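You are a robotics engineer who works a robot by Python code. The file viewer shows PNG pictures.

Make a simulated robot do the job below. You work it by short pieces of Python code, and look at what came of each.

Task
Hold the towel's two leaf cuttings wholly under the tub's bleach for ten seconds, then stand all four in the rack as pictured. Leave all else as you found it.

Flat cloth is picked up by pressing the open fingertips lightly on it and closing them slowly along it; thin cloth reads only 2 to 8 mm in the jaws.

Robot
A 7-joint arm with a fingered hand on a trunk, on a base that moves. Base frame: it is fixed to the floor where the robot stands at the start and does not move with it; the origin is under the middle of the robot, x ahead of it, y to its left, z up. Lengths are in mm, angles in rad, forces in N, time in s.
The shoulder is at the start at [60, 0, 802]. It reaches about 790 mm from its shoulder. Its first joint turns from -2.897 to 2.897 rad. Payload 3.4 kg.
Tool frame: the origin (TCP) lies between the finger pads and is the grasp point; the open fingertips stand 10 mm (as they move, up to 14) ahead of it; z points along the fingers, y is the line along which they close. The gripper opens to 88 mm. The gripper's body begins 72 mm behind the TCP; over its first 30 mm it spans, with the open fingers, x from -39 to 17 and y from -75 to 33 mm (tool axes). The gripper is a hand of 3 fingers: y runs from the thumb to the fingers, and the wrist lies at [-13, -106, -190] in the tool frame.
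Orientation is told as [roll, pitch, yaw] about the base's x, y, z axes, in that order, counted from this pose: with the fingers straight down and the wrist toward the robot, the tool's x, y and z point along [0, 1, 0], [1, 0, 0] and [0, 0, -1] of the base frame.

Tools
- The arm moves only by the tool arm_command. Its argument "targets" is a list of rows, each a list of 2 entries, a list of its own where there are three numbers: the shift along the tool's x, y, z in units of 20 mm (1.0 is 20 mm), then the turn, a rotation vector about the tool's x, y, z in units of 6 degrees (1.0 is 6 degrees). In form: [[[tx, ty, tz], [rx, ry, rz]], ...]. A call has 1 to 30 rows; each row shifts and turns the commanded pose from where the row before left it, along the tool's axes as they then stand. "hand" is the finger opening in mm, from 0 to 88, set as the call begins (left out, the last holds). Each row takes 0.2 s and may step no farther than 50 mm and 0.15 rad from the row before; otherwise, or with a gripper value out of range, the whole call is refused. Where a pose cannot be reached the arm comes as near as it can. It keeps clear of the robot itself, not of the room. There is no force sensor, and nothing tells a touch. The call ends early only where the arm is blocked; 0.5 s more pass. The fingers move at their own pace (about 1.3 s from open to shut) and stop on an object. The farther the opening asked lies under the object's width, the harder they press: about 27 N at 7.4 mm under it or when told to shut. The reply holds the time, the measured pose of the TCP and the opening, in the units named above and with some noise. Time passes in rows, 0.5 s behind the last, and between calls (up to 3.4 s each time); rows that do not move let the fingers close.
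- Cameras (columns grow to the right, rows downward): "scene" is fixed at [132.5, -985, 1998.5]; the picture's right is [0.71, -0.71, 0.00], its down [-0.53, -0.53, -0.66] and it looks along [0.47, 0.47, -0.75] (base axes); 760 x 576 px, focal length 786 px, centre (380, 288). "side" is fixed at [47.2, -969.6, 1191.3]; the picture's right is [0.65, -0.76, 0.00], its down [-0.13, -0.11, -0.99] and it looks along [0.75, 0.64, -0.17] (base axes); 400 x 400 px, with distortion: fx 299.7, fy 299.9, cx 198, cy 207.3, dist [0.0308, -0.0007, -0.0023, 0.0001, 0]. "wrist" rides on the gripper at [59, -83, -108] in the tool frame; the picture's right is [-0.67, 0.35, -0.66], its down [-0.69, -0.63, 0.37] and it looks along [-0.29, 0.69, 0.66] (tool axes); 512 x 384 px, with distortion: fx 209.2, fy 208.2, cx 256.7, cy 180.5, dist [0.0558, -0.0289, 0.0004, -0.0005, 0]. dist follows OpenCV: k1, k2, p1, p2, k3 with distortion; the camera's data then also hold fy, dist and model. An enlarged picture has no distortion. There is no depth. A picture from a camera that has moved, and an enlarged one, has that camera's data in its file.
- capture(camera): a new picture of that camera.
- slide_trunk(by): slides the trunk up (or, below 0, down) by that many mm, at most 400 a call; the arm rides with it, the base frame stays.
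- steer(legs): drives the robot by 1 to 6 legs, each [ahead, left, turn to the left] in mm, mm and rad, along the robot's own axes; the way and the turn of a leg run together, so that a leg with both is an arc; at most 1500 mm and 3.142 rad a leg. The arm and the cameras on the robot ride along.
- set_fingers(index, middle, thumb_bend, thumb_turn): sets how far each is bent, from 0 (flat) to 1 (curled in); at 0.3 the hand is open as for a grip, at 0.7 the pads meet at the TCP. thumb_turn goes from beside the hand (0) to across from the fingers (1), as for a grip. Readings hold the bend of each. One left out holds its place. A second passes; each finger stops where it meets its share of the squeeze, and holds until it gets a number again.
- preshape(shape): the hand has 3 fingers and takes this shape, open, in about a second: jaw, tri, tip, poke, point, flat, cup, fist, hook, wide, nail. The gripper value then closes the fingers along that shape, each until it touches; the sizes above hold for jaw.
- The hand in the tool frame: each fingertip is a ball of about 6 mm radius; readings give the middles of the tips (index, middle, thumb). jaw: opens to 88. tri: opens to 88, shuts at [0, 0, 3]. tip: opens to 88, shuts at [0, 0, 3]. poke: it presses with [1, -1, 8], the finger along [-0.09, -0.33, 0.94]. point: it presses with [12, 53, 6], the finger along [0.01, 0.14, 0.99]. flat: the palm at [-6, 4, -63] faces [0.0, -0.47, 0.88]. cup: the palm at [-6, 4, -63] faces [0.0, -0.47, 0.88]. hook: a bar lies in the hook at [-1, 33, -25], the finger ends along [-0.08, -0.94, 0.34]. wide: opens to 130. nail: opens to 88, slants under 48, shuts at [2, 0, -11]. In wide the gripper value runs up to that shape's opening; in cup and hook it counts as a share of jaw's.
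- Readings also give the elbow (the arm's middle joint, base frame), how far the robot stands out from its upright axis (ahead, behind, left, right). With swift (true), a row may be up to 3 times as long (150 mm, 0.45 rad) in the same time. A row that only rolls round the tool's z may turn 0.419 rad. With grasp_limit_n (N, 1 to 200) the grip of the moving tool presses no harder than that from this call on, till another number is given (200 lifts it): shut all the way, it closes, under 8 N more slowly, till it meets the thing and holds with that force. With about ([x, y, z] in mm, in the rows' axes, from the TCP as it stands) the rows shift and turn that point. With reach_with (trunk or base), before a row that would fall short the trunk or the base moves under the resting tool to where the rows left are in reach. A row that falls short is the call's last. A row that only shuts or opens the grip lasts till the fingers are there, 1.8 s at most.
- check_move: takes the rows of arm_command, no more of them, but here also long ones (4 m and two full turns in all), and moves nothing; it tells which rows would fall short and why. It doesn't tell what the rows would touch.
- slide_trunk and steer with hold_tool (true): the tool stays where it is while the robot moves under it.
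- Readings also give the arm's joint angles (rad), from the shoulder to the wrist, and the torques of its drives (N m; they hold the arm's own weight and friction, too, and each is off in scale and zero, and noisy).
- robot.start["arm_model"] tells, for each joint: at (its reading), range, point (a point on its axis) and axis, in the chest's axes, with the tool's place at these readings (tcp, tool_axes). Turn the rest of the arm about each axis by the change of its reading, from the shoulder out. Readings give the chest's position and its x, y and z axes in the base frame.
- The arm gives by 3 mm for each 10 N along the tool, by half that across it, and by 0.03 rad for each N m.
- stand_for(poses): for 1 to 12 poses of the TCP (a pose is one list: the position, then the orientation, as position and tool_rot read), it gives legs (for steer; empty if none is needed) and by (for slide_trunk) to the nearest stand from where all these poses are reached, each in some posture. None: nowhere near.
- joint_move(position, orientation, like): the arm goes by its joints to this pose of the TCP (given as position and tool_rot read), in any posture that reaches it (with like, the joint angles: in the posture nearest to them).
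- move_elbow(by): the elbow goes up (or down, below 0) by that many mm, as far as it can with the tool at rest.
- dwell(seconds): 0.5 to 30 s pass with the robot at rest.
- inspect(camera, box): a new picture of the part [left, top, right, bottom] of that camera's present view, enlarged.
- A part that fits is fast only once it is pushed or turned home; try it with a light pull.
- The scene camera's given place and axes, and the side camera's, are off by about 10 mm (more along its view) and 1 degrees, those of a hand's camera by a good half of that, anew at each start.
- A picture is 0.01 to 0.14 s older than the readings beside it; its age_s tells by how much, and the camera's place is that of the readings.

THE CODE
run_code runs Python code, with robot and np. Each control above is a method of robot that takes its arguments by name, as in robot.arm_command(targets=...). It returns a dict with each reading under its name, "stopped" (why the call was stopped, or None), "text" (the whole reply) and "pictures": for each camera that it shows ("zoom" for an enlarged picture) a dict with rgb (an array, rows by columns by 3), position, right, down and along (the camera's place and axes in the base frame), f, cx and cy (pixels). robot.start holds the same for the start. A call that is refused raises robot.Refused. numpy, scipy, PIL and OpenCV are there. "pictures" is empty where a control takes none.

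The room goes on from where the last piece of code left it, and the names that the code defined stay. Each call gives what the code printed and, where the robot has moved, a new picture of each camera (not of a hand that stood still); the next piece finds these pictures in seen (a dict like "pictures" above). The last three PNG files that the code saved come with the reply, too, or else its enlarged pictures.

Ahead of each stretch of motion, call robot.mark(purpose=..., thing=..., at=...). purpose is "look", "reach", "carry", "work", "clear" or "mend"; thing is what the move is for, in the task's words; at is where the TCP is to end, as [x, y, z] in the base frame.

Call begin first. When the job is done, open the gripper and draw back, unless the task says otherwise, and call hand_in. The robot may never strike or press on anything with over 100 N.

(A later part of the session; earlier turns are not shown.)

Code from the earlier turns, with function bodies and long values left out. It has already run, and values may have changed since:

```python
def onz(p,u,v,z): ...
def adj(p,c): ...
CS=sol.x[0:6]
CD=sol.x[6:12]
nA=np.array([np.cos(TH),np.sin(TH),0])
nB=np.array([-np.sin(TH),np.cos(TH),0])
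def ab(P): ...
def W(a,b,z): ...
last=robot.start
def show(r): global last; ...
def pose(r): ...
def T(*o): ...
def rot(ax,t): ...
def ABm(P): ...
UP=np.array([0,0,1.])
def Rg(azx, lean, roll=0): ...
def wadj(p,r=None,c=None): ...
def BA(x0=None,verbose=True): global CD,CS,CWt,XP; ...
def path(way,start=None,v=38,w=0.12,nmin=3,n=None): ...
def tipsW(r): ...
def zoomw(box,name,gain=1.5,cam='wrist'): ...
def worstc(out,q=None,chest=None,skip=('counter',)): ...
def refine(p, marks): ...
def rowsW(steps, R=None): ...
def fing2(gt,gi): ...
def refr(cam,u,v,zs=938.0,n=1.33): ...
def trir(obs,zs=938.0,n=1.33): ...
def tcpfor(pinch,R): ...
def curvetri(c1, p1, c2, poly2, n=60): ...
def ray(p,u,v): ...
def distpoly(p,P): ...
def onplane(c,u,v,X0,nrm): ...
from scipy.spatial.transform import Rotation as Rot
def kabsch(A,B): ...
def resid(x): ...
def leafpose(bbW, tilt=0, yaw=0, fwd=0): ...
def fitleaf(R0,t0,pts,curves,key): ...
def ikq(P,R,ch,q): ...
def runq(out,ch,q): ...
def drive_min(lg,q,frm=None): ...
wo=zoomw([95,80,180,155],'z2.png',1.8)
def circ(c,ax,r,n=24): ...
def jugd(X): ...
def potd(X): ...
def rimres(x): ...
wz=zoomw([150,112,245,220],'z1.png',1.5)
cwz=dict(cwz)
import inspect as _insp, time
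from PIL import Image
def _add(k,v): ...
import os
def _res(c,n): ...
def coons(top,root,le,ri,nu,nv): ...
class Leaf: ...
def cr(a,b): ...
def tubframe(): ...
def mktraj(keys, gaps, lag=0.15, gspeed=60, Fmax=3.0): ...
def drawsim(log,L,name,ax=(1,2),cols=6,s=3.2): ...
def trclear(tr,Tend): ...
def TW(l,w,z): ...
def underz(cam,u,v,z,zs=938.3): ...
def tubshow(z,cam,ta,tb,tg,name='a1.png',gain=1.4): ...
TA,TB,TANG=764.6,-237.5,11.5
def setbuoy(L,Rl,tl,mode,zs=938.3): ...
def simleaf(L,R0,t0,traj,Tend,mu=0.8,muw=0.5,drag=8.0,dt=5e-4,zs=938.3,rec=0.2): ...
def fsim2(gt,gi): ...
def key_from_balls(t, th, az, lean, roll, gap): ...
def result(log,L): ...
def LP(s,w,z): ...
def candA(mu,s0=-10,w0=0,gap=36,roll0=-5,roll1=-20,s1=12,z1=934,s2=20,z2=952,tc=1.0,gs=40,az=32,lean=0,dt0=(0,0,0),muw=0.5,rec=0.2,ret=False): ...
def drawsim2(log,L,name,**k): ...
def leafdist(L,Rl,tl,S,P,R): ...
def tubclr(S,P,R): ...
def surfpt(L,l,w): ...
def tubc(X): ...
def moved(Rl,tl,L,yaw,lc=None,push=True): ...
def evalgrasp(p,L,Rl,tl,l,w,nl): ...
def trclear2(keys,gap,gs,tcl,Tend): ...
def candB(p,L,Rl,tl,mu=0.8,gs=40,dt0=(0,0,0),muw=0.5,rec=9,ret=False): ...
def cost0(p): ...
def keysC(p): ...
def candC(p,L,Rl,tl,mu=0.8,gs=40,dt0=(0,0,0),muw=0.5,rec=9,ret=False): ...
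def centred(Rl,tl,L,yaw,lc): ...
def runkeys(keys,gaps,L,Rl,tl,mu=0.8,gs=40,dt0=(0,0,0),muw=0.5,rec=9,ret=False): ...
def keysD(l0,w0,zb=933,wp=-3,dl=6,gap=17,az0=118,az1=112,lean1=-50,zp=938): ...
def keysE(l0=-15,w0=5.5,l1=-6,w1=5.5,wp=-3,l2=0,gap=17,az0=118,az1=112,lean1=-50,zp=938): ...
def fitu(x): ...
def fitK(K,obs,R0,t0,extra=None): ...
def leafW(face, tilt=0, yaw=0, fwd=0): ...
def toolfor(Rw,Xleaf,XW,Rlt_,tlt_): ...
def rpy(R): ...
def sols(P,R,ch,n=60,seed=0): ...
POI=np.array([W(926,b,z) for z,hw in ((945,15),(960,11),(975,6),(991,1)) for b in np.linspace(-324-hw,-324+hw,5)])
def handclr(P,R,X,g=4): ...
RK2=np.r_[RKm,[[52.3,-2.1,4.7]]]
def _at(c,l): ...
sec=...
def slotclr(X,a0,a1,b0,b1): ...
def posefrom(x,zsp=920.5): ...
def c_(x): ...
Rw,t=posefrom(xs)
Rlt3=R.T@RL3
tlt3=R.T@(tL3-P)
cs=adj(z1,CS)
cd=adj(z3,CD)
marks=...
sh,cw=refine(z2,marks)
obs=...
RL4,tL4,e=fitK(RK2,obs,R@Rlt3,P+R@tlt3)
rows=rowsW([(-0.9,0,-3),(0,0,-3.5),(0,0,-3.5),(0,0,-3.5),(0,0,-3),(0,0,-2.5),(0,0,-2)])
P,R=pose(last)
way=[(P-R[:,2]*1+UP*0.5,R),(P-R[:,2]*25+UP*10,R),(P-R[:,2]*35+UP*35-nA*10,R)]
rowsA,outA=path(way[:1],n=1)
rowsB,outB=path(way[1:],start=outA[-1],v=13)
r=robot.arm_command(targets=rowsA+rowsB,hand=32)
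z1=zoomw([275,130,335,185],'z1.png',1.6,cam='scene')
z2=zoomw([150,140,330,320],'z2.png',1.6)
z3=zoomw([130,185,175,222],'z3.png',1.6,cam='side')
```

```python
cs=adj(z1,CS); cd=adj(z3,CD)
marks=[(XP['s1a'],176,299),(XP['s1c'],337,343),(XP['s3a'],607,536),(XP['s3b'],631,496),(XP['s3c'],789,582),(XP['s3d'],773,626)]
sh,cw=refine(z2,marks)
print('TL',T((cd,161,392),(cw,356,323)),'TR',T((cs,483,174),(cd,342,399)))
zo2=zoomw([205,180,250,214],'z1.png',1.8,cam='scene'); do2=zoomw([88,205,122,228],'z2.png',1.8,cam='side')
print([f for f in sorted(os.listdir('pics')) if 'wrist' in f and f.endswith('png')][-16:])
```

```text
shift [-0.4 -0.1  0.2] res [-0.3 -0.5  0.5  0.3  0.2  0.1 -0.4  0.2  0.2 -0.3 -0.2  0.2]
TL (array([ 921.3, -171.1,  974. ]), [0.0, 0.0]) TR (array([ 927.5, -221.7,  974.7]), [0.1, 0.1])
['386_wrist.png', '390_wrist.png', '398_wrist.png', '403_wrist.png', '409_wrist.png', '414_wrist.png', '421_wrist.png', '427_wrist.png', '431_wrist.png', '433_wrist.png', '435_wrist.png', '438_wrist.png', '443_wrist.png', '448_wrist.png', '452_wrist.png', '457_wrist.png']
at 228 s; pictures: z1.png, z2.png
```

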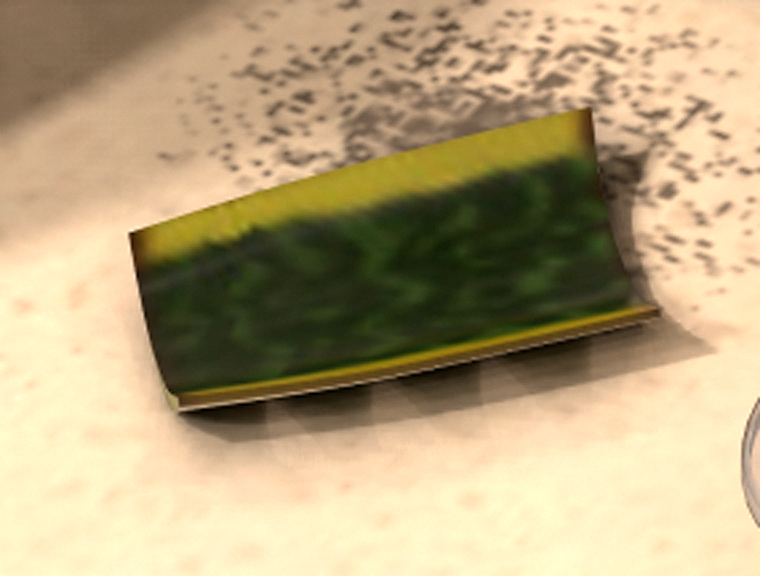

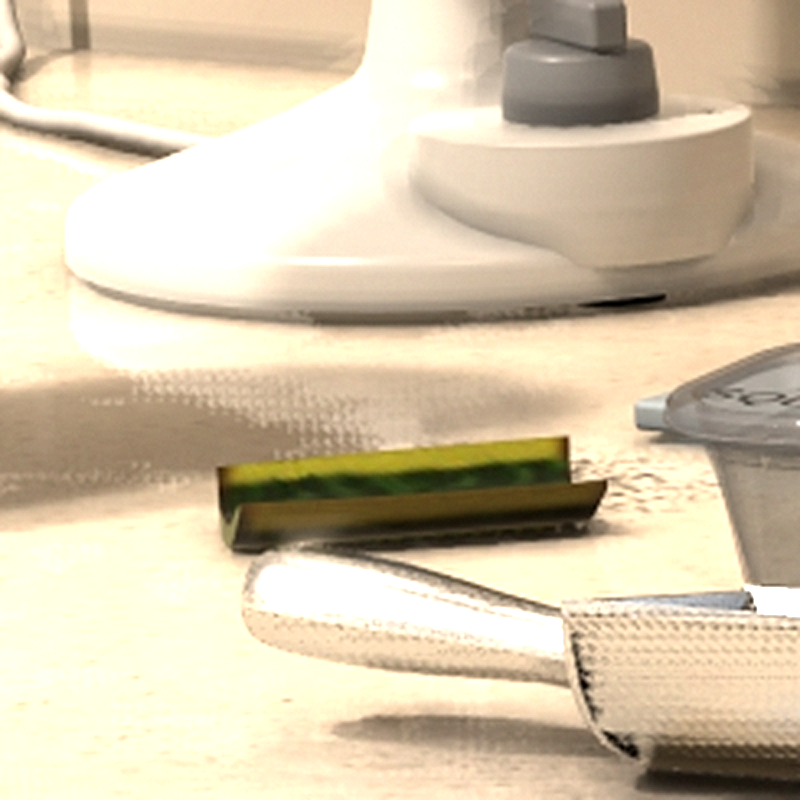

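```python
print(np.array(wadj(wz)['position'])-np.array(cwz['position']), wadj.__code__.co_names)
import json
print(open('pics/427_wrist.json').read()[:600])
ims=[Image.open('pics/%d_wrist.png'%n) for n in (386,409,414,421,435,438)]
sheet=Image.new('RGB',(512*3,384*2))
for i,im in enumerate(ims): sheet.paste(im,(512*(i%3),384*(i//3)))
sheet.save('a1.png'); Image.fromarray(wo['rgb']).save('a2.png')
```

```text
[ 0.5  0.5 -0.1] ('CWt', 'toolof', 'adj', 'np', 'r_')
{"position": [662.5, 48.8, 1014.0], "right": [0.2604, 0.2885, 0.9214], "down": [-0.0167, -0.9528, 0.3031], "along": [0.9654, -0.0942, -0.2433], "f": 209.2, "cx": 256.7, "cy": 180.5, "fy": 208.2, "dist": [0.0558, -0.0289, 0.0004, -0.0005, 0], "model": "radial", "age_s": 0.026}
at 228 s; pictures: a1.png, a2.png
```

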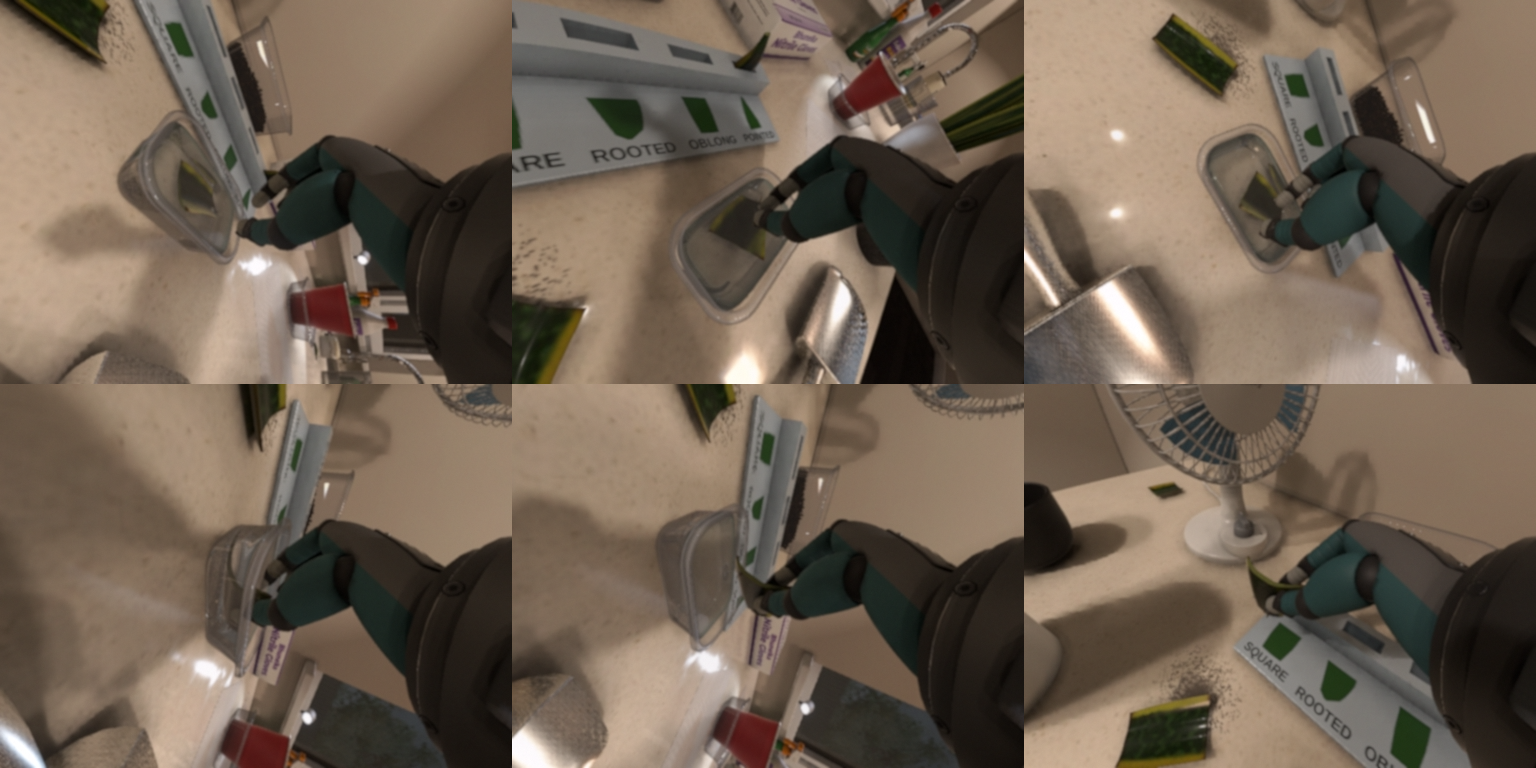

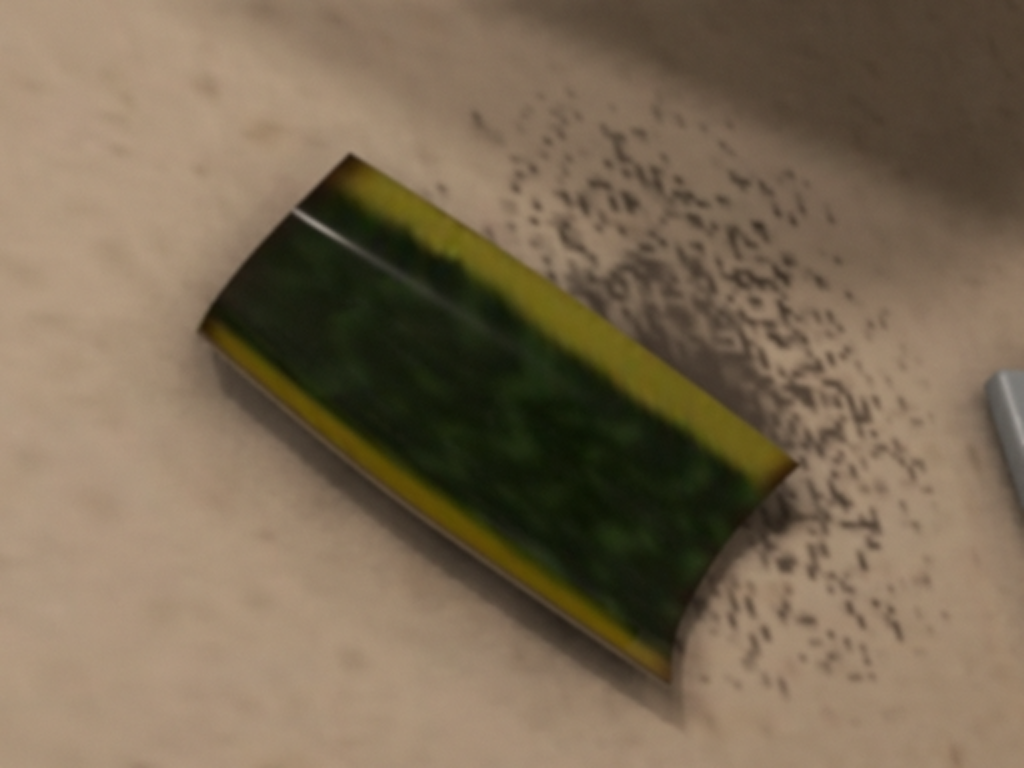

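```python
cso=adj(zo2,CS); cdo=adj(do2,CD); cwo=wadj(wo)
OC={}
for k,(a,b,c) in {'A':((130,233),(218,467),(351,152)),'B':((592,108),(569,436),(798,465)),'C':((660,312),(607,480),(669,684)),'D':((179,402),(240,506),(199,330))}.items():
    X,e=T((cso,*a),(cdo,*b),(cwo,*c)); X2,e2=T((cso,*a),(cdo,*b)); X3,e3=T((cso,*a),(cwo,*c)); print(k,X,e,X2,e2,X3,e3); OC[k]=W(*X)
print('top w',np.linalg.norm(OC['B']-OC['C']),'root w',np.linalg.norm(OC['A']-OC['D']),'len',np.linalg.norm(OC['A']-OC['B']),np.linalg.norm(OC['C']-OC['D']))
mt=(OC['B']+OC['C'])/2; mr=(OC['A']+OC['D'])/2; Ld=mr-mt; Ld[2]=0; Ld/=np.linalg.norm(Ld); Wd=np.cross(UP,Ld)
print('root dir az',np.degrees(np.arctan2(Ld@nB,Ld@nA)))
ROw=np.c_[Ld,Wd,UP]; tOw=mt.copy(); tOw[2]=911
for k in OC: print(k,np.round((OC[k]-tOw)@ROw,1))
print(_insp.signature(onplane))
def onvert(cam,u,v,X1,X2):
    n=np.cross(X2-X1,UP); n/=np.linalg.norm(n); p=np.array(cam['position']); d=ray(cam,u,v); d=d[1] if isinstance(d,tuple) else d
    return p+d*((X1-p)@n)/(d@n)
print('top inner',[np.round((onvert(cwo,u,v,OC['B'],OC['C'])-tOw)@ROw,1).tolist() for u,v in ((770,495),(745,520),(720,550),(700,580),(686,610),(676,645))])
print('root inner',[np.round((onvert(cwo,u,v,OC['A'],OC['D'])-tOw)@ROw,1).tolist() for u,v in ((322,182),(293,209),(265,240),(240,272),(217,303))])
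```

```text
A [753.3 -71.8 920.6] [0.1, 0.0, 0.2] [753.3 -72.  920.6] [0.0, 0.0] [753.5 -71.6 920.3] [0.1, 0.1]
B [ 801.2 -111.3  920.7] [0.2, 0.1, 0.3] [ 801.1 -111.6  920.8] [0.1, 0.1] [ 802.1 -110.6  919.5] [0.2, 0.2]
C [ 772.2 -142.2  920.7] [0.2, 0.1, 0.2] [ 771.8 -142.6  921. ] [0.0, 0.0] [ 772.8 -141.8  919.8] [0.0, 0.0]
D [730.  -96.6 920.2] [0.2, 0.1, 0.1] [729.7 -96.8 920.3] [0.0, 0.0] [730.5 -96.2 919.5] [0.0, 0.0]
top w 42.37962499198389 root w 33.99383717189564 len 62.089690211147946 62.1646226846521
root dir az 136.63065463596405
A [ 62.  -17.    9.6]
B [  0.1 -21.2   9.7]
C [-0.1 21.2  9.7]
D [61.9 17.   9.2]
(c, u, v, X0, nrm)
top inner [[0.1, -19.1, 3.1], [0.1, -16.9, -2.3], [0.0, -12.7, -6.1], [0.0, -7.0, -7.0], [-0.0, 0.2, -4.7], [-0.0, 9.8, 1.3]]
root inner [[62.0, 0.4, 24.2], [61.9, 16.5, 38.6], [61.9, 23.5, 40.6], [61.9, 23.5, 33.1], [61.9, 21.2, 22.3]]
at 228 s; pictures: none, as the robot has not moved
```

```python
def wz_(cam,u,v,z):
    X=onz(cam,u,v,z); X=W(*X) if abs(X[0]-770)<60 and X[1]<-40 else X; return np.round((X-tOw)@ROw,1).tolist()
print([wz_(cwo,u,v,920.3) for u,v in ((351,152),(450,212),(560,287),(680,375),(798,465))])
print([wz_(cwo,u,v,920.3) for u,v in ((199,330),(300,420),(420,516),(550,608),(669,684))])
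print([wz_(cso,u,v,920.6) for u,v in ((130,233),(240,196),(360,160),(480,130),(592,108))])
def arc(l,hw,dep,th,n=9):
    # mid-surface of a cross-section
    d=dep-th/2-0.5; Rr=(hw*hw+d*d)/(2*d); an=np.linspace(1,-1,n)*np.arcsin(hw/Rr)
    return np.c_[np.full(n,float(l)),Rr*np.sin(an),th/2+Rr*(1-np.cos(an))]
Otop=arc(0,21.2,9.7,3.4); Oroot=arc(62,17,9.4,4.0)
Ole=np.array([[0,21.2,9.2],[15,21.0,9.2],[31,20.3,9.1],[47,18.9,9.0],[62,17,8.9]]); Ore=Ole*[1,-1,1]
LO=Leaf(Otop,Oroot,Ole,Ore,th=3.7); print(LO.m*1e3,LO.c)
OK_=np.array([[0,21.2,9.7],[0,-21.2,9.7],[62,17,9.2],[62,-17,9.6]])
# simulator with adjustable walls
import types
def _patched(hl,hw):
    c=simleaf.__code__; consts=tuple({46:hl,26:hw}.get(k,k) if isinstance(k,int) and not isinstance(k,bool) else k for k in c.co_consts)
    return types.FunctionType(c.replace(co_consts=consts),globals(),'simfree',simleaf.__defaults__)
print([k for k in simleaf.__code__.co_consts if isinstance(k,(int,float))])
```

```text
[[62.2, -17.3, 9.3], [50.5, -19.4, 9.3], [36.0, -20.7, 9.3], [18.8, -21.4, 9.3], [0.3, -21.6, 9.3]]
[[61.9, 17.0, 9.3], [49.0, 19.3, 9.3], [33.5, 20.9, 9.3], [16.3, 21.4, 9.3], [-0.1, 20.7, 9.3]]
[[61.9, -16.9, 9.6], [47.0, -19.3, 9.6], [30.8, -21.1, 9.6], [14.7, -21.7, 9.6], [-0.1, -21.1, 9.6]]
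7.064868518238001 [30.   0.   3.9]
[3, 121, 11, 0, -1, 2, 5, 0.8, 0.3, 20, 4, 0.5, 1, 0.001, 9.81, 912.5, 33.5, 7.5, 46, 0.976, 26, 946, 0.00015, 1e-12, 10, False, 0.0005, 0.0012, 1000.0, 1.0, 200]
at 228 s; pictures: none, as the robot has not moved
```

```python
Ole=np.array([[0,21.2,9.2],[15,21.5,9.2],[31,21.0,9.1],[47,19.4,9.0],[62,17,8.9]]); Ore=Ole*[1,-1,1]
LO=Leaf(Otop,Oroot,Ole,Ore,th=3.7)
def floatpose(L,roll,zkeel):
    R=Rot.from_rotvec([np.radians(roll),0,0]).as_matrix(); return R,np.array([-L.c[0],0,zkeel])
print(setbuoy(LO,*floatpose(LO,0,931),'shell'))
simfree=_patched(400,400)
AZ=TANG+90
def pickkeys(hw,ins,outs,lean,zc,dy,dz,lp,roll=0):
    D=2*hw-ins+6.6+outs; gap=D-12; yi=-(hw-ins); w0=yi+D/2; a=(AZ,lean,roll)
    zt=912.5+zc+2.7*np.cos(np.radians(lean)); P=np.array([lp,w0,zt])
    return [(0,P+[0,0,14],a),(0.7,P,a),(1.0,P,a),(2.0,P+[0,-dy,dz],a),(2.3,P+[0,-dy,dz],a),(2.9,P+[0,-dy,dz+40],a)],[(0,gap),(0.85,-6)],gap
def runpick(L,keys,gaps,mu,muw,gs=45,d=(0,0,0),ret=False,rec=9):
    tr=mktraj(keys,gaps,gspeed=gs)
    log,tf=simfree(L,np.eye(3),np.array([0,0,912.55])+d,tr,keys[-1][0]+0.2,mu=mu,muw=muw,zs=0,rec=rec)
    if ret: return log
    held,pl,Lt,n=result(log,L); return bool(held),pl[:2].tolist(),np.round(Lt,1).tolist(),np.round(n,1).tolist()
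keys,gaps,gap=pickkeys(21,3.5,2.5,-20,9,5,4,31); print(gap)
for mu,muw,d in ((0.6,0.5,(0,0,0)),(1.0,0.5,(0,0,0)),(1.3,0.9,(0,0,0)),(1.0,0.5,(0,-1.5,0)),(1.0,0.5,(0,1.5,0))): print(mu,muw,d,runpick(LO,keys,gaps,mu,muw,d=d))
log=runpick(LO,keys,gaps,1.0,0.5,ret=True,rec=0.25); drawsim2(log[1:13],LO,'a2.png',ax=(1,2),cols=4)
```

```text
(np.float64(0.9136575667434599), array([ 0., -0.,  0.]))
35.6
0.6 0.5 (0, 0, 0) (True, [30.0, 8.2], [1.0, 0.0, -0.3], [-0.1, 1.0, -0.3])
1.0 0.5 (0, 0, 0) (True, [29.8, 9.5], [1.0, 0.0, -0.3], [-0.1, 0.9, -0.4])
1.3 0.9 (0, 0, 0) (True, [30.1, 13.8], [1.0, 0.0, -0.3], [-0.2, 0.9, -0.4])
1.0 0.5 (0, -1.5, 0) (True, [29.8, 10.2], [1.0, 0.0, -0.3], [-0.1, 0.9, -0.4])
1.0 0.5 (0, 1.5, 0) (True, [29.9, 9.9], [1.0, 0.0, -0.3], [-0.1, 0.9, -0.4])
at 228 s; pictures: a2.png
```

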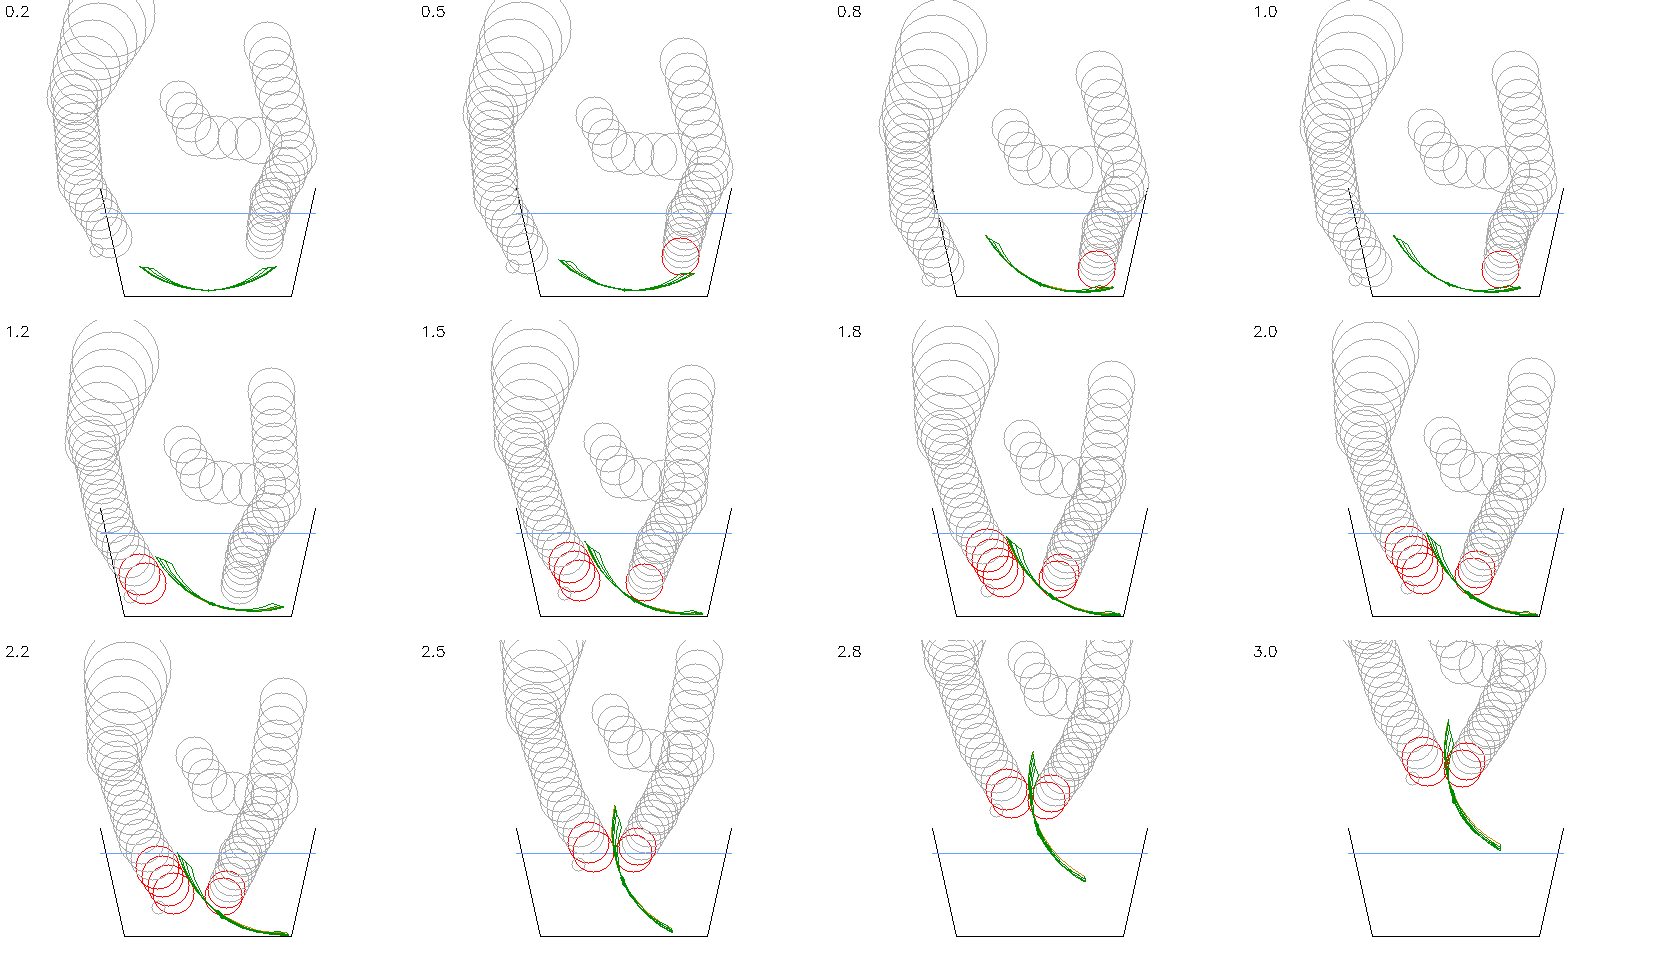

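```python
def OW(l,w,z): return tOw+ROw@np.array([l,w,z-911.])
Rk=Rg(136.6,-20,0)
Pk=OW(31,6.3,920)-Rk[:,2]*2.7
way=[(W(830,-170,1010),Rg(118,10,0)),(Pk+UP*45,Rk),(Pk+UP*19,Rk)]
rows,out=path(way,v=32,w=0.13); print(len(rows),worstc(out,skip=('counter',)),np.round(ab(Pk),1))
cm=robot.check_move(targets=rows); print(cm['text'])
if 'every row' in cm['text']:
    robot.mark(purpose='reach',thing='oblong cutting on the counter',at=[float(x) for x in Pk])
    r=robot.arm_command(targets=rows,hand=36); show(r); print(r['fingertips'])
    z1=zoomw([195,165,255,214],'z1.png',1.8,cam='scene'); z2=zoomw([150,140,310,300],'z2.png',1.6); z3=zoomw([88,200,122,228],'z3.png',1.6,cam='side')
```

```text
12 ((46, 'tub', 22), np.float64(0.0), array([ 1.4, -1.1,  1.6,  2.2,  1.8,  0.9, -1.7])) [ 759.2 -109.4  922.5]
every row is in reach
fingertips at the last pose, as now bent (base frame): [[767.0, 147.0, 940.0], [749.0, 128.0, 983.0], [747.0, 107.0, 941.0]]
{'t': 230.9, 'stopped': None, 'position': [756.9, 128.1, 941.9], 'tool_rot': [-0.354, -0.001, 1.123], 'finger_gap': 35.5, 'joint angles': [1.4, -1.082, 1.555, 2.187, 1.824, 0.881, -1.679], 'robot x, y, heading': [369.2, -177.5, 0.281], 'stands out': [488.0, 262.0, 307.0, 261.0], 'trunk travel left (down, up)': [-545.0, 45.0]} ab [ 760.  -108.1  941.9] elbow [ 357.8  -56.  1193.8]
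[[-0.4, 23.5, 3.0], [-6.9, -3.0, -39.6], [-1.4, -25.4, 2.0]]
at 231 s; pictures: scene, wrist, side, z1.png, z2.png, z3.png
```

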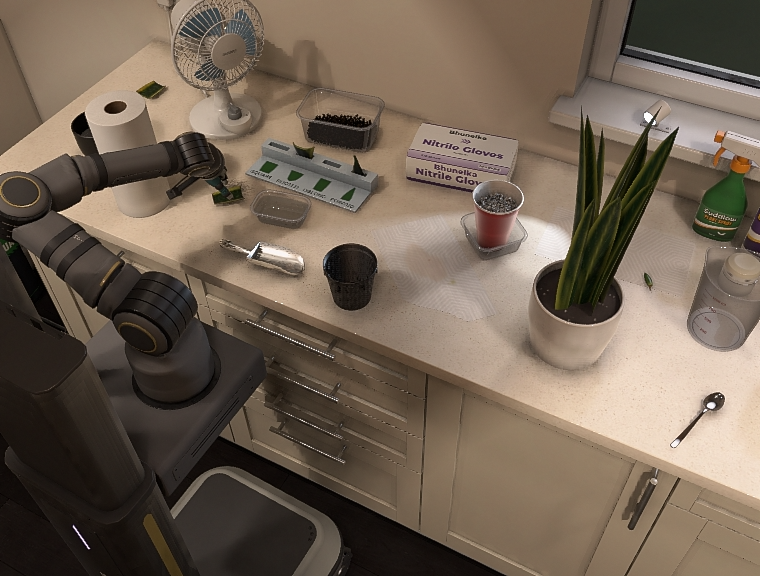

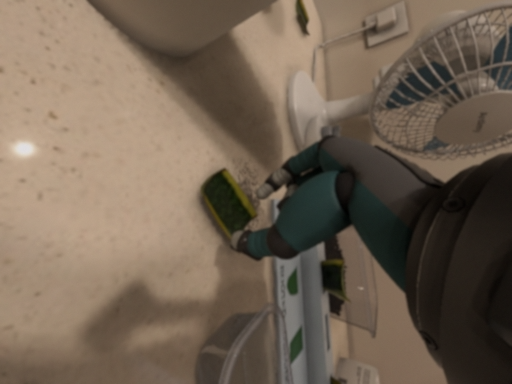

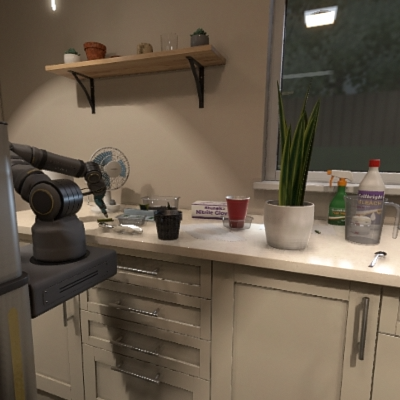

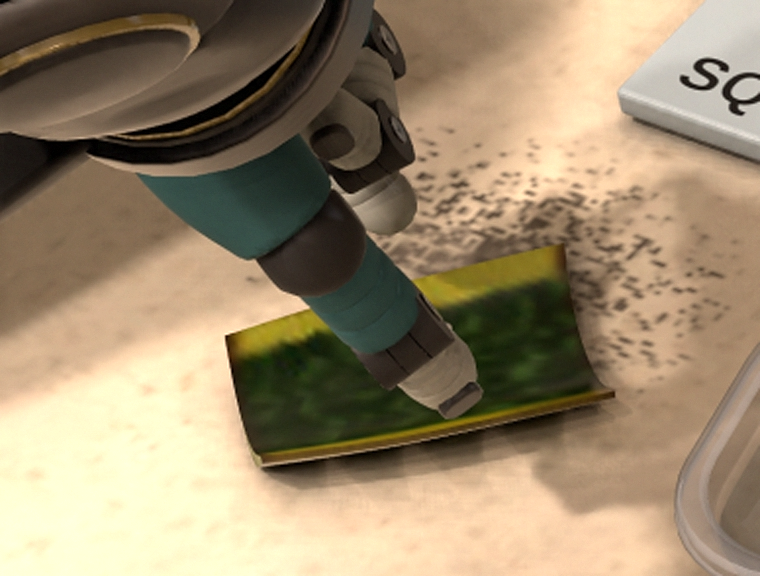

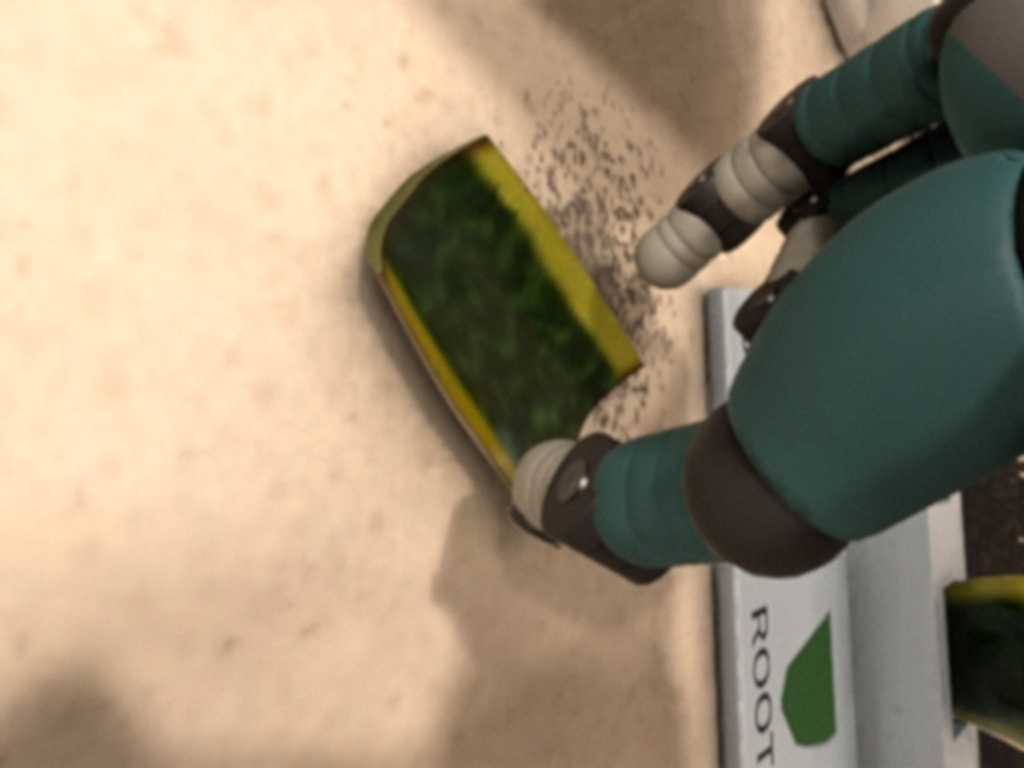

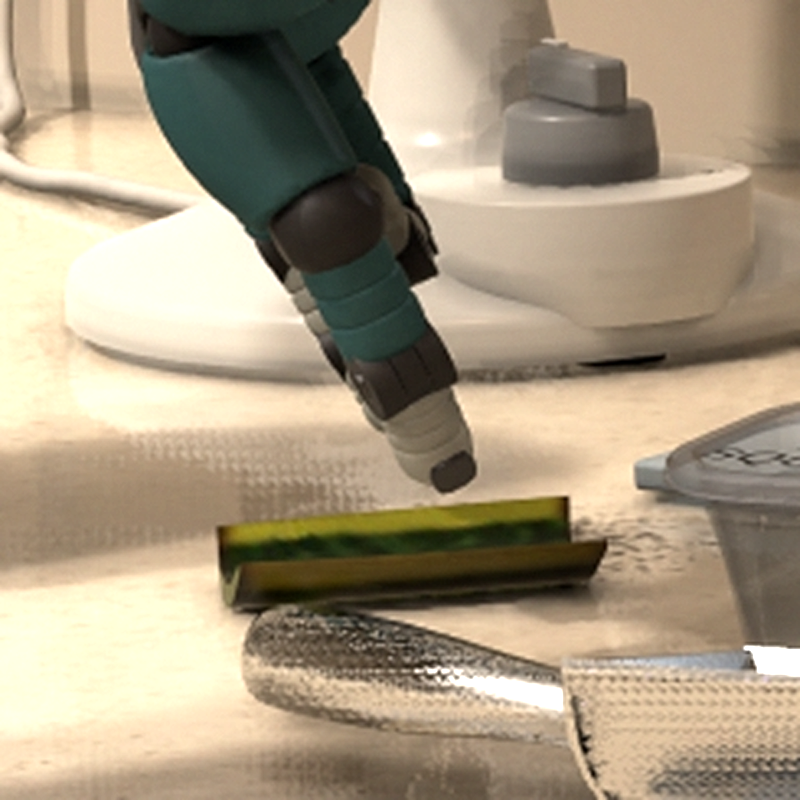

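```python
cs=adj(z1,CS); cd=adj(z3,CD)
sh,cw=refine(z2,[(OC['A'],486,135),(OC['B'],641,366),(OC['D'],381,266)])
def inO(X): return np.round((X-tOw)@ROw,1)
Xi,e=T((cs,384,203),(cw,668,255)); print('index',inO(W(*Xi)),e)
Xt,e=T((cs,441,375),(cd,433,452),(cw,552,484)); print('thumb',inO(W(*Xt)),e)
print('readings',inO(tipsW(last)), inO(tipsW(last)+sh[0]*nA+sh[1]*nB+sh[2]*UP) )
print(T((cs,225,336),(cd,218,527)),T((cs,565,244),(cd,569,497)))
```

```text
shift [-0.8  0.5 -0.1] res [ 0.1 -0.3  0.1 -0.3 -0.2  0.6]
index [ 29.9 -18.9  29.9] [0.4, 0.4]
thumb [29.8 29.6 29.5] [0.3, 0.4, 0.1]
readings [[ 30.8 -18.7  28.2]
 [ 39.5   7.8  70.4]
 [ 30.2  30.2  29.5]] [[ 31.6 -18.2  28.2]
 [ 40.3   8.3  70.4]
 [ 31.   30.7  29.4]]
(array([753.3, -71.9, 920.5]), [0.0, 0.0]) (array([ 801.4, -111.3,  920.5]), [0.1, 0.1])
at 231 s; pictures: none, as the robot has not moved
```

```python
wd=np.array([Wd@nA,Wd@nB,0])
rows=rowsW([tuple(wd*1.0+[0,0,-6]),(0,0,-5),(0,0,-3.5),(0,0,-3),(0,0,-2.3)])
r=robot.arm_command(targets=rows); show(r); print(inO(tipsW(r)))
z1=zoomw([200,175,255,218],'z1.png',1.8,cam='scene'); z2=zoomw([170,140,310,290],'z2.png',1.6); z3=zoomw([88,200,122,228],'z3.png',1.6,cam='side')
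```

```text
{'t': 232.7, 'stopped': None, 'position': [756.1, 127.3, 923.5], 'tool_rot': [-0.352, -0.001, 1.123], 'finger_gap': 35.7, 'joint angles': [1.421, -1.098, 1.616, 2.199, 1.901, 0.86, -1.73], 'robot x, y, heading': [369.2, -177.5, 0.281], 'stands out': [488.0, 262.0, 310.0, 261.0], 'trunk travel left (down, up)': [-545.0, 45.0]} ab [ 759.  -108.6  923.5] elbow [ 363.3  -49.7 1186.2]
[[ 31.2 -17.7   9.8]
 [ 39.8   8.9  52. ]
 [ 30.6  31.2  11.1]]
at 233 s; pictures: scene, wrist, side, z1.png, z2.png, z3.png
```

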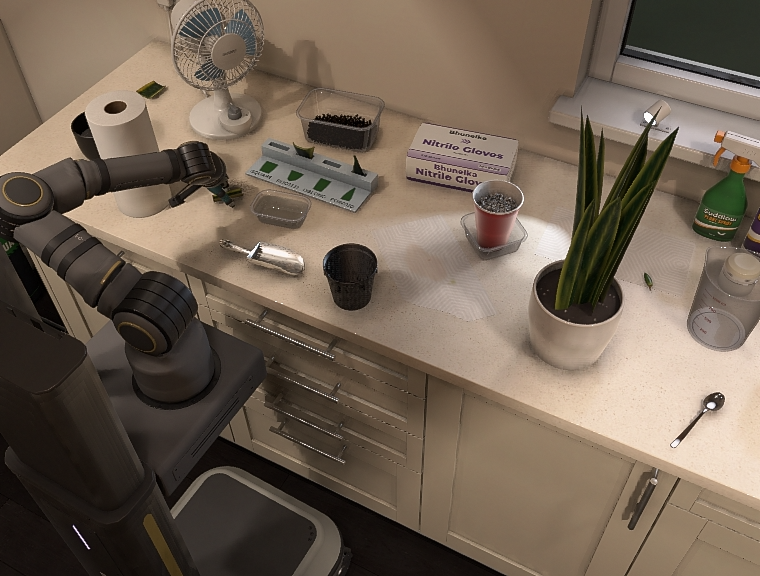

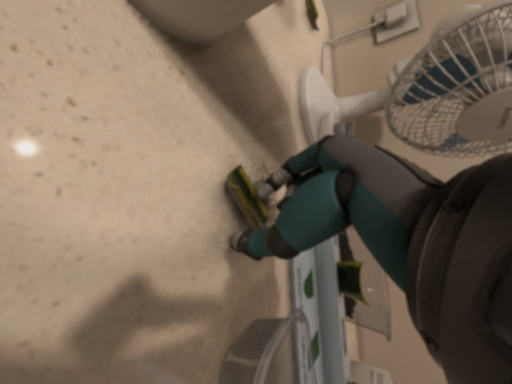

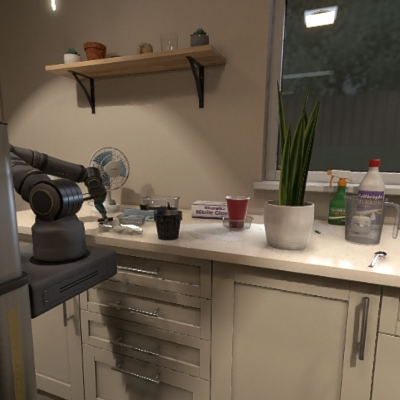

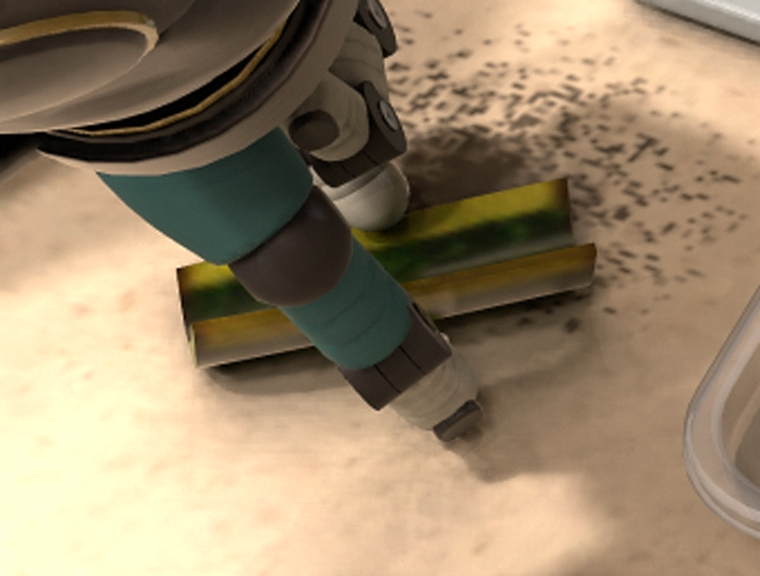

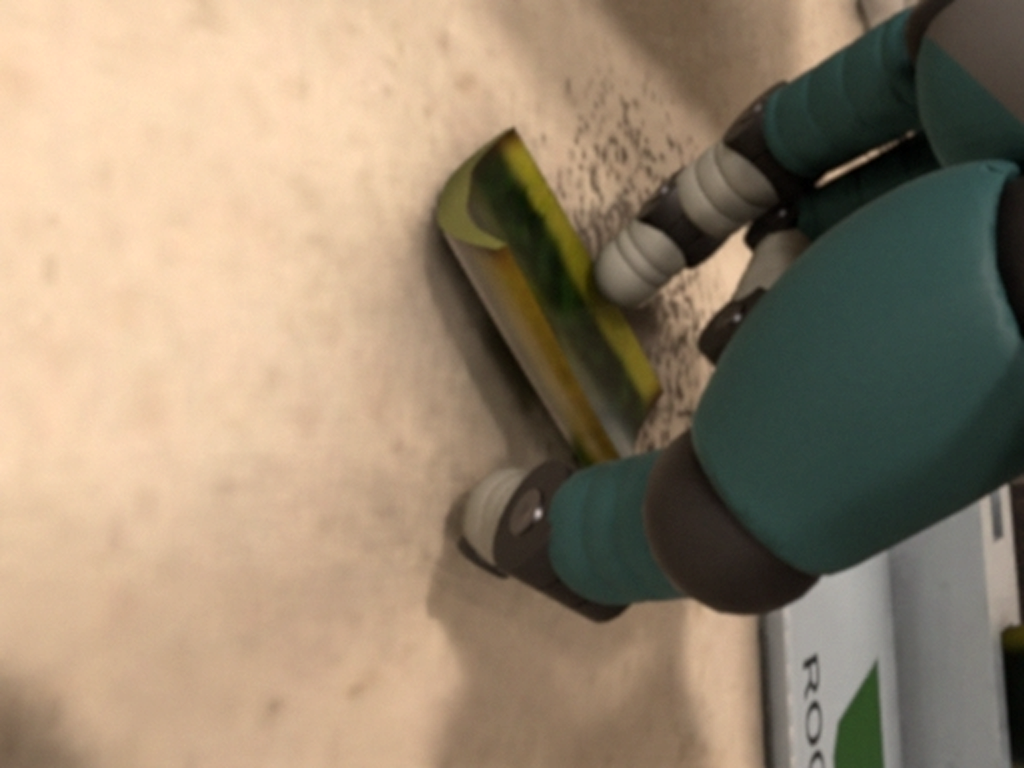

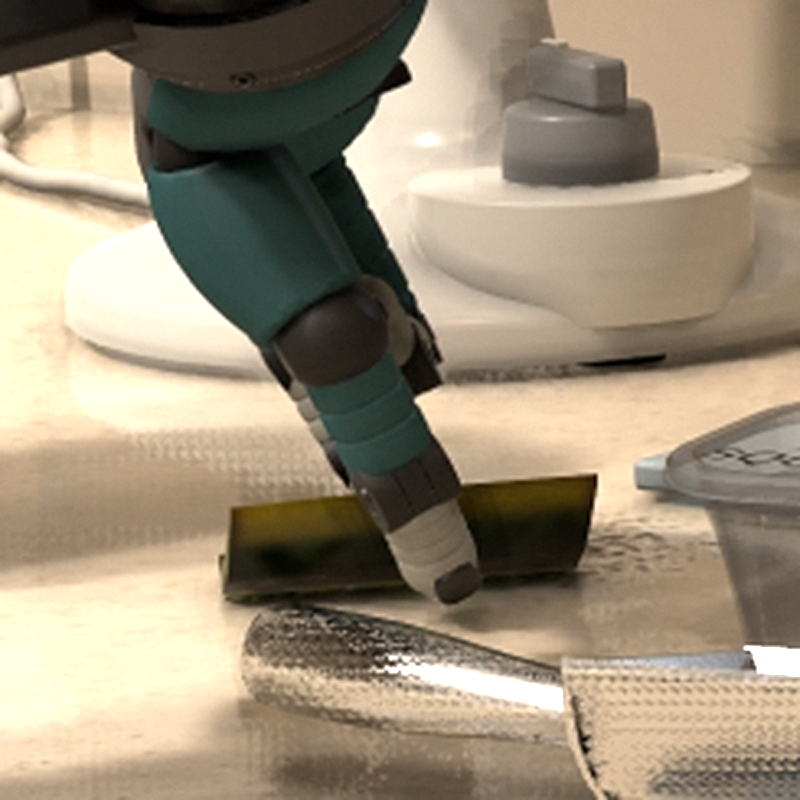

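```python
rows=rowsW([tuple(-wd*0.8+[0,0,-0.4]),tuple(-wd*1.0+[0,0,0]),tuple(-wd*1.0+[0,0,1]),tuple(-wd*1.0+[0,0,1.5]),tuple(-wd*1.0+[0,0,2]),(0,0,2)])
r=robot.arm_command(targets=rows,hand=0,grasp_limit_n=3); show(r); print(r['fingertips'])
z1=zoomw([200,175,255,218],'z1.png',1.8,cam='scene'); z2=zoomw([170,140,310,290],'z2.png',1.6); z3=zoomw([88,200,122,228],'z3.png',1.6,cam='side')
```

```text
{'t': 235.0, 'stopped': None, 'position': [757.6, 131.8, 929.0], 'tool_rot': [-0.352, -0.001, 1.123], 'finger_gap': 0.0, 'joint angles': [1.421, -1.093, 1.606, 2.178, 1.871, 0.859, -1.702], 'robot x, y, heading': [369.2, -177.5, 0.281], 'stands out': [488.0, 262.0, 309.0, 261.0], 'trunk travel left (down, up)': [-545.0, 45.0]} ab [ 761.8 -104.8  929. ] elbow [ 364.4  -49.9 1189.6]
[[1.5, 3.7, 3.1], [-6.2, -3.1, -44.6], [-1.0, -9.1, 2.2]]
at 235 s; pictures: scene, wrist, side, z1.png, z2.png, z3.png
```

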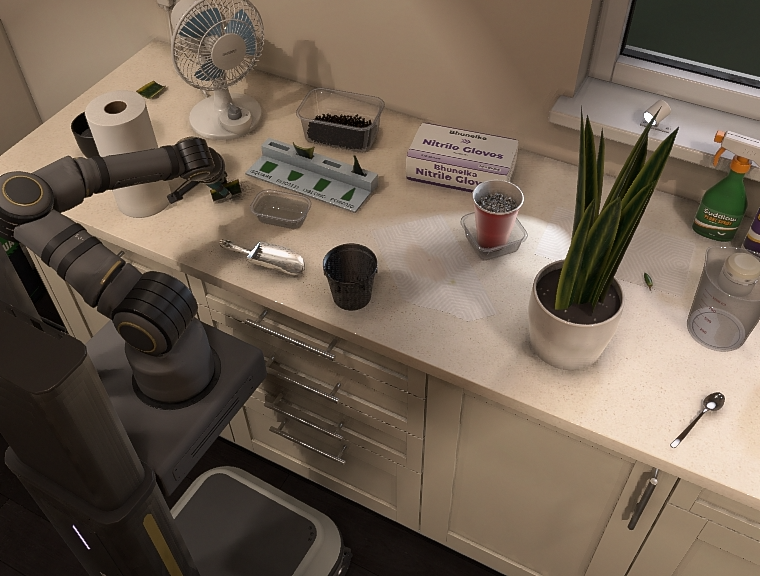

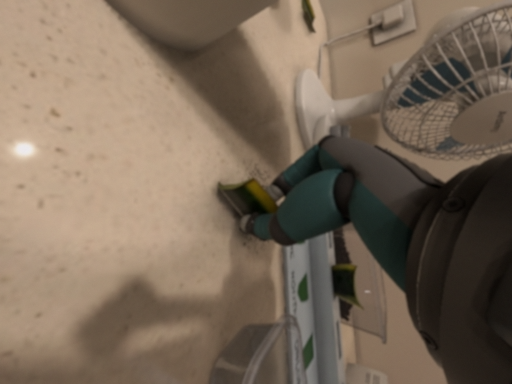

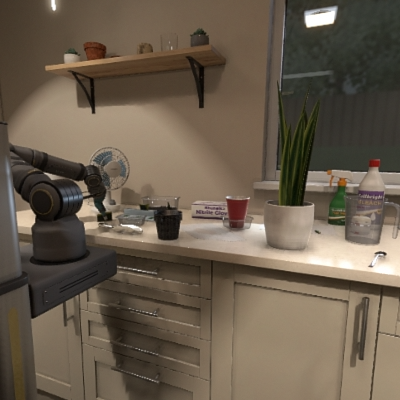

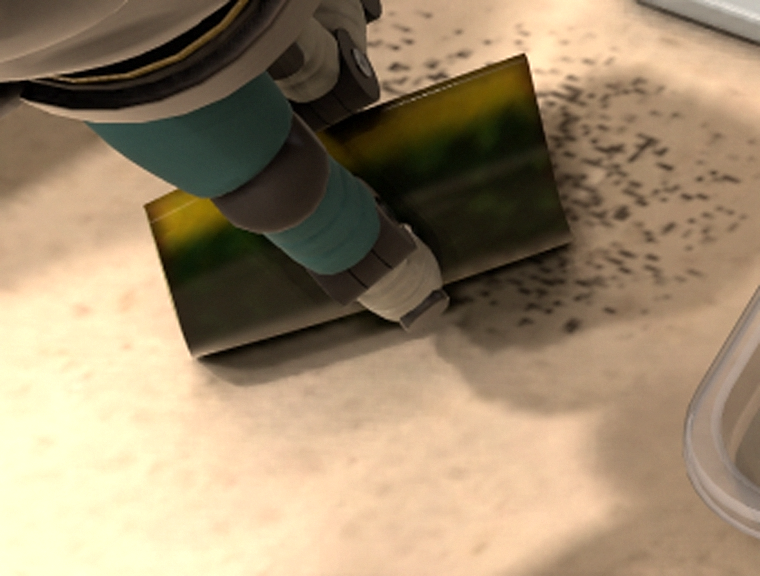

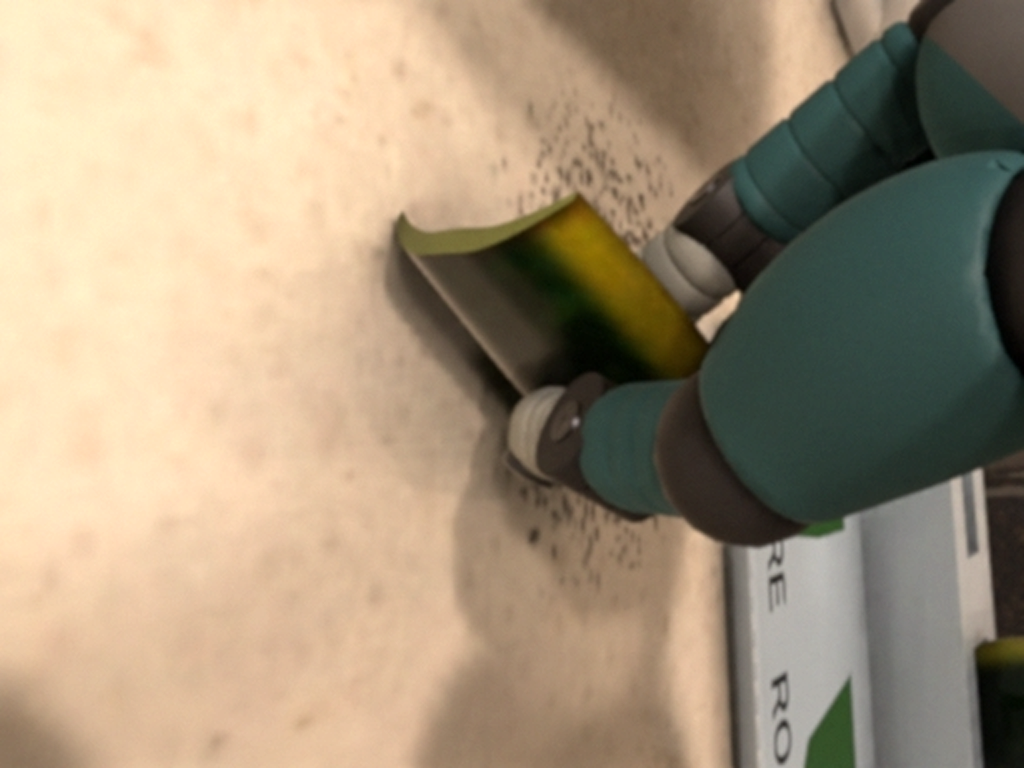

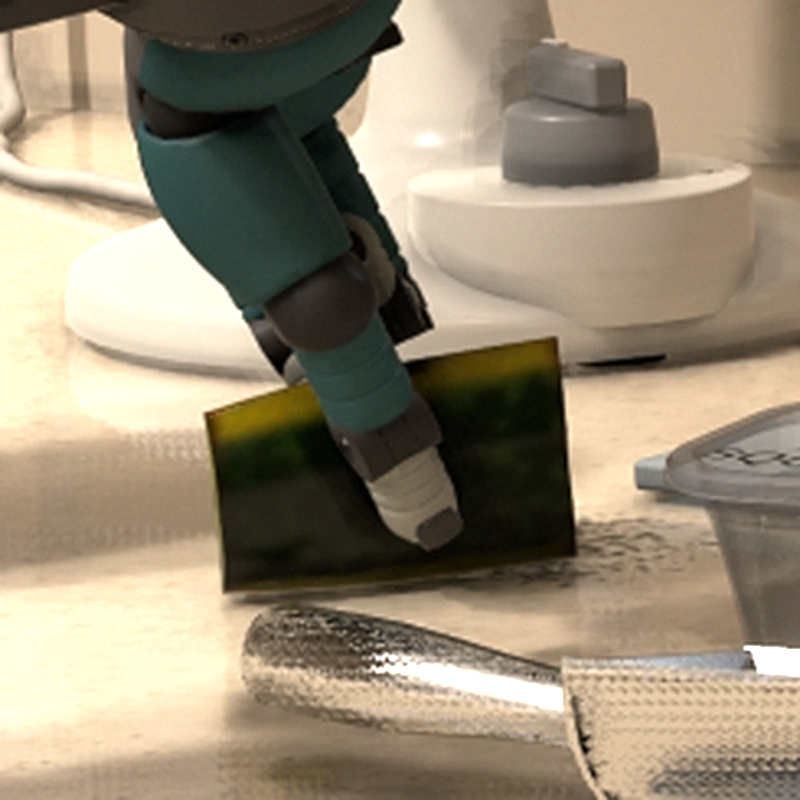

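```python
cs=adj(z1,CS); cd=adj(z3,CD); cw=wadj(z2)
obs=[(0,cs,524,54,1),(2,cs,144,206,1),(0,cd,556,336,1),(2,cd,205,414,1),(1,cd,577,555,1),(3,cd,224,591,1),(2,cw,578,194,1),(3,cw,402,212,1)]
R0=rot(Ld,np.radians(90))@ROw
RO1,tO1,e=fitK(OK_,obs,R0,OW(0,0,932)); print(e)
P,R=pose(last); RltO=R.T@RO1; tltO=R.T@(tO1-P)
print(np.round(RltO,2).tolist(),np.round(tltO,1),np.round(OK_@RltO.T+tltO,1).tolist()); print('tips in leaf',np.round((tipsW(last)-tO1)@RO1,1)); print(np.round(ABm(OK_@RO1.T+tO1),1))
```

```text
[ 0.3 -0.   0.3  0.1  0.1 -0.4  0.2 -0.5 -0.1 -0.   0.1  0.  -0.6 -0.4 -0.5 -0.4]
[[0.96, -0.28, 0.04], [-0.08, -0.12, 0.99], [-0.27, -0.95, -0.14]] [-30.9  -2.5   8.1] [[-36.4, 4.5, -13.5], [-24.5, 9.8, 26.9], [24.2, -0.4, -26.2], [33.8, 4.2, 6.1]]
tips in leaf [[31.9 -5.1  8.2]
 [38.  43.3  7.9]
 [30.8 -1.9 -4.5]]
[[ 786.3 -121.8  954.2]
 [ 792.  -119.8  912.2]
 [ 738.4  -83.3  945.3]
 [ 743.2  -81.4  911.7]]
at 235 s; pictures: none, as the robot has not moved
```

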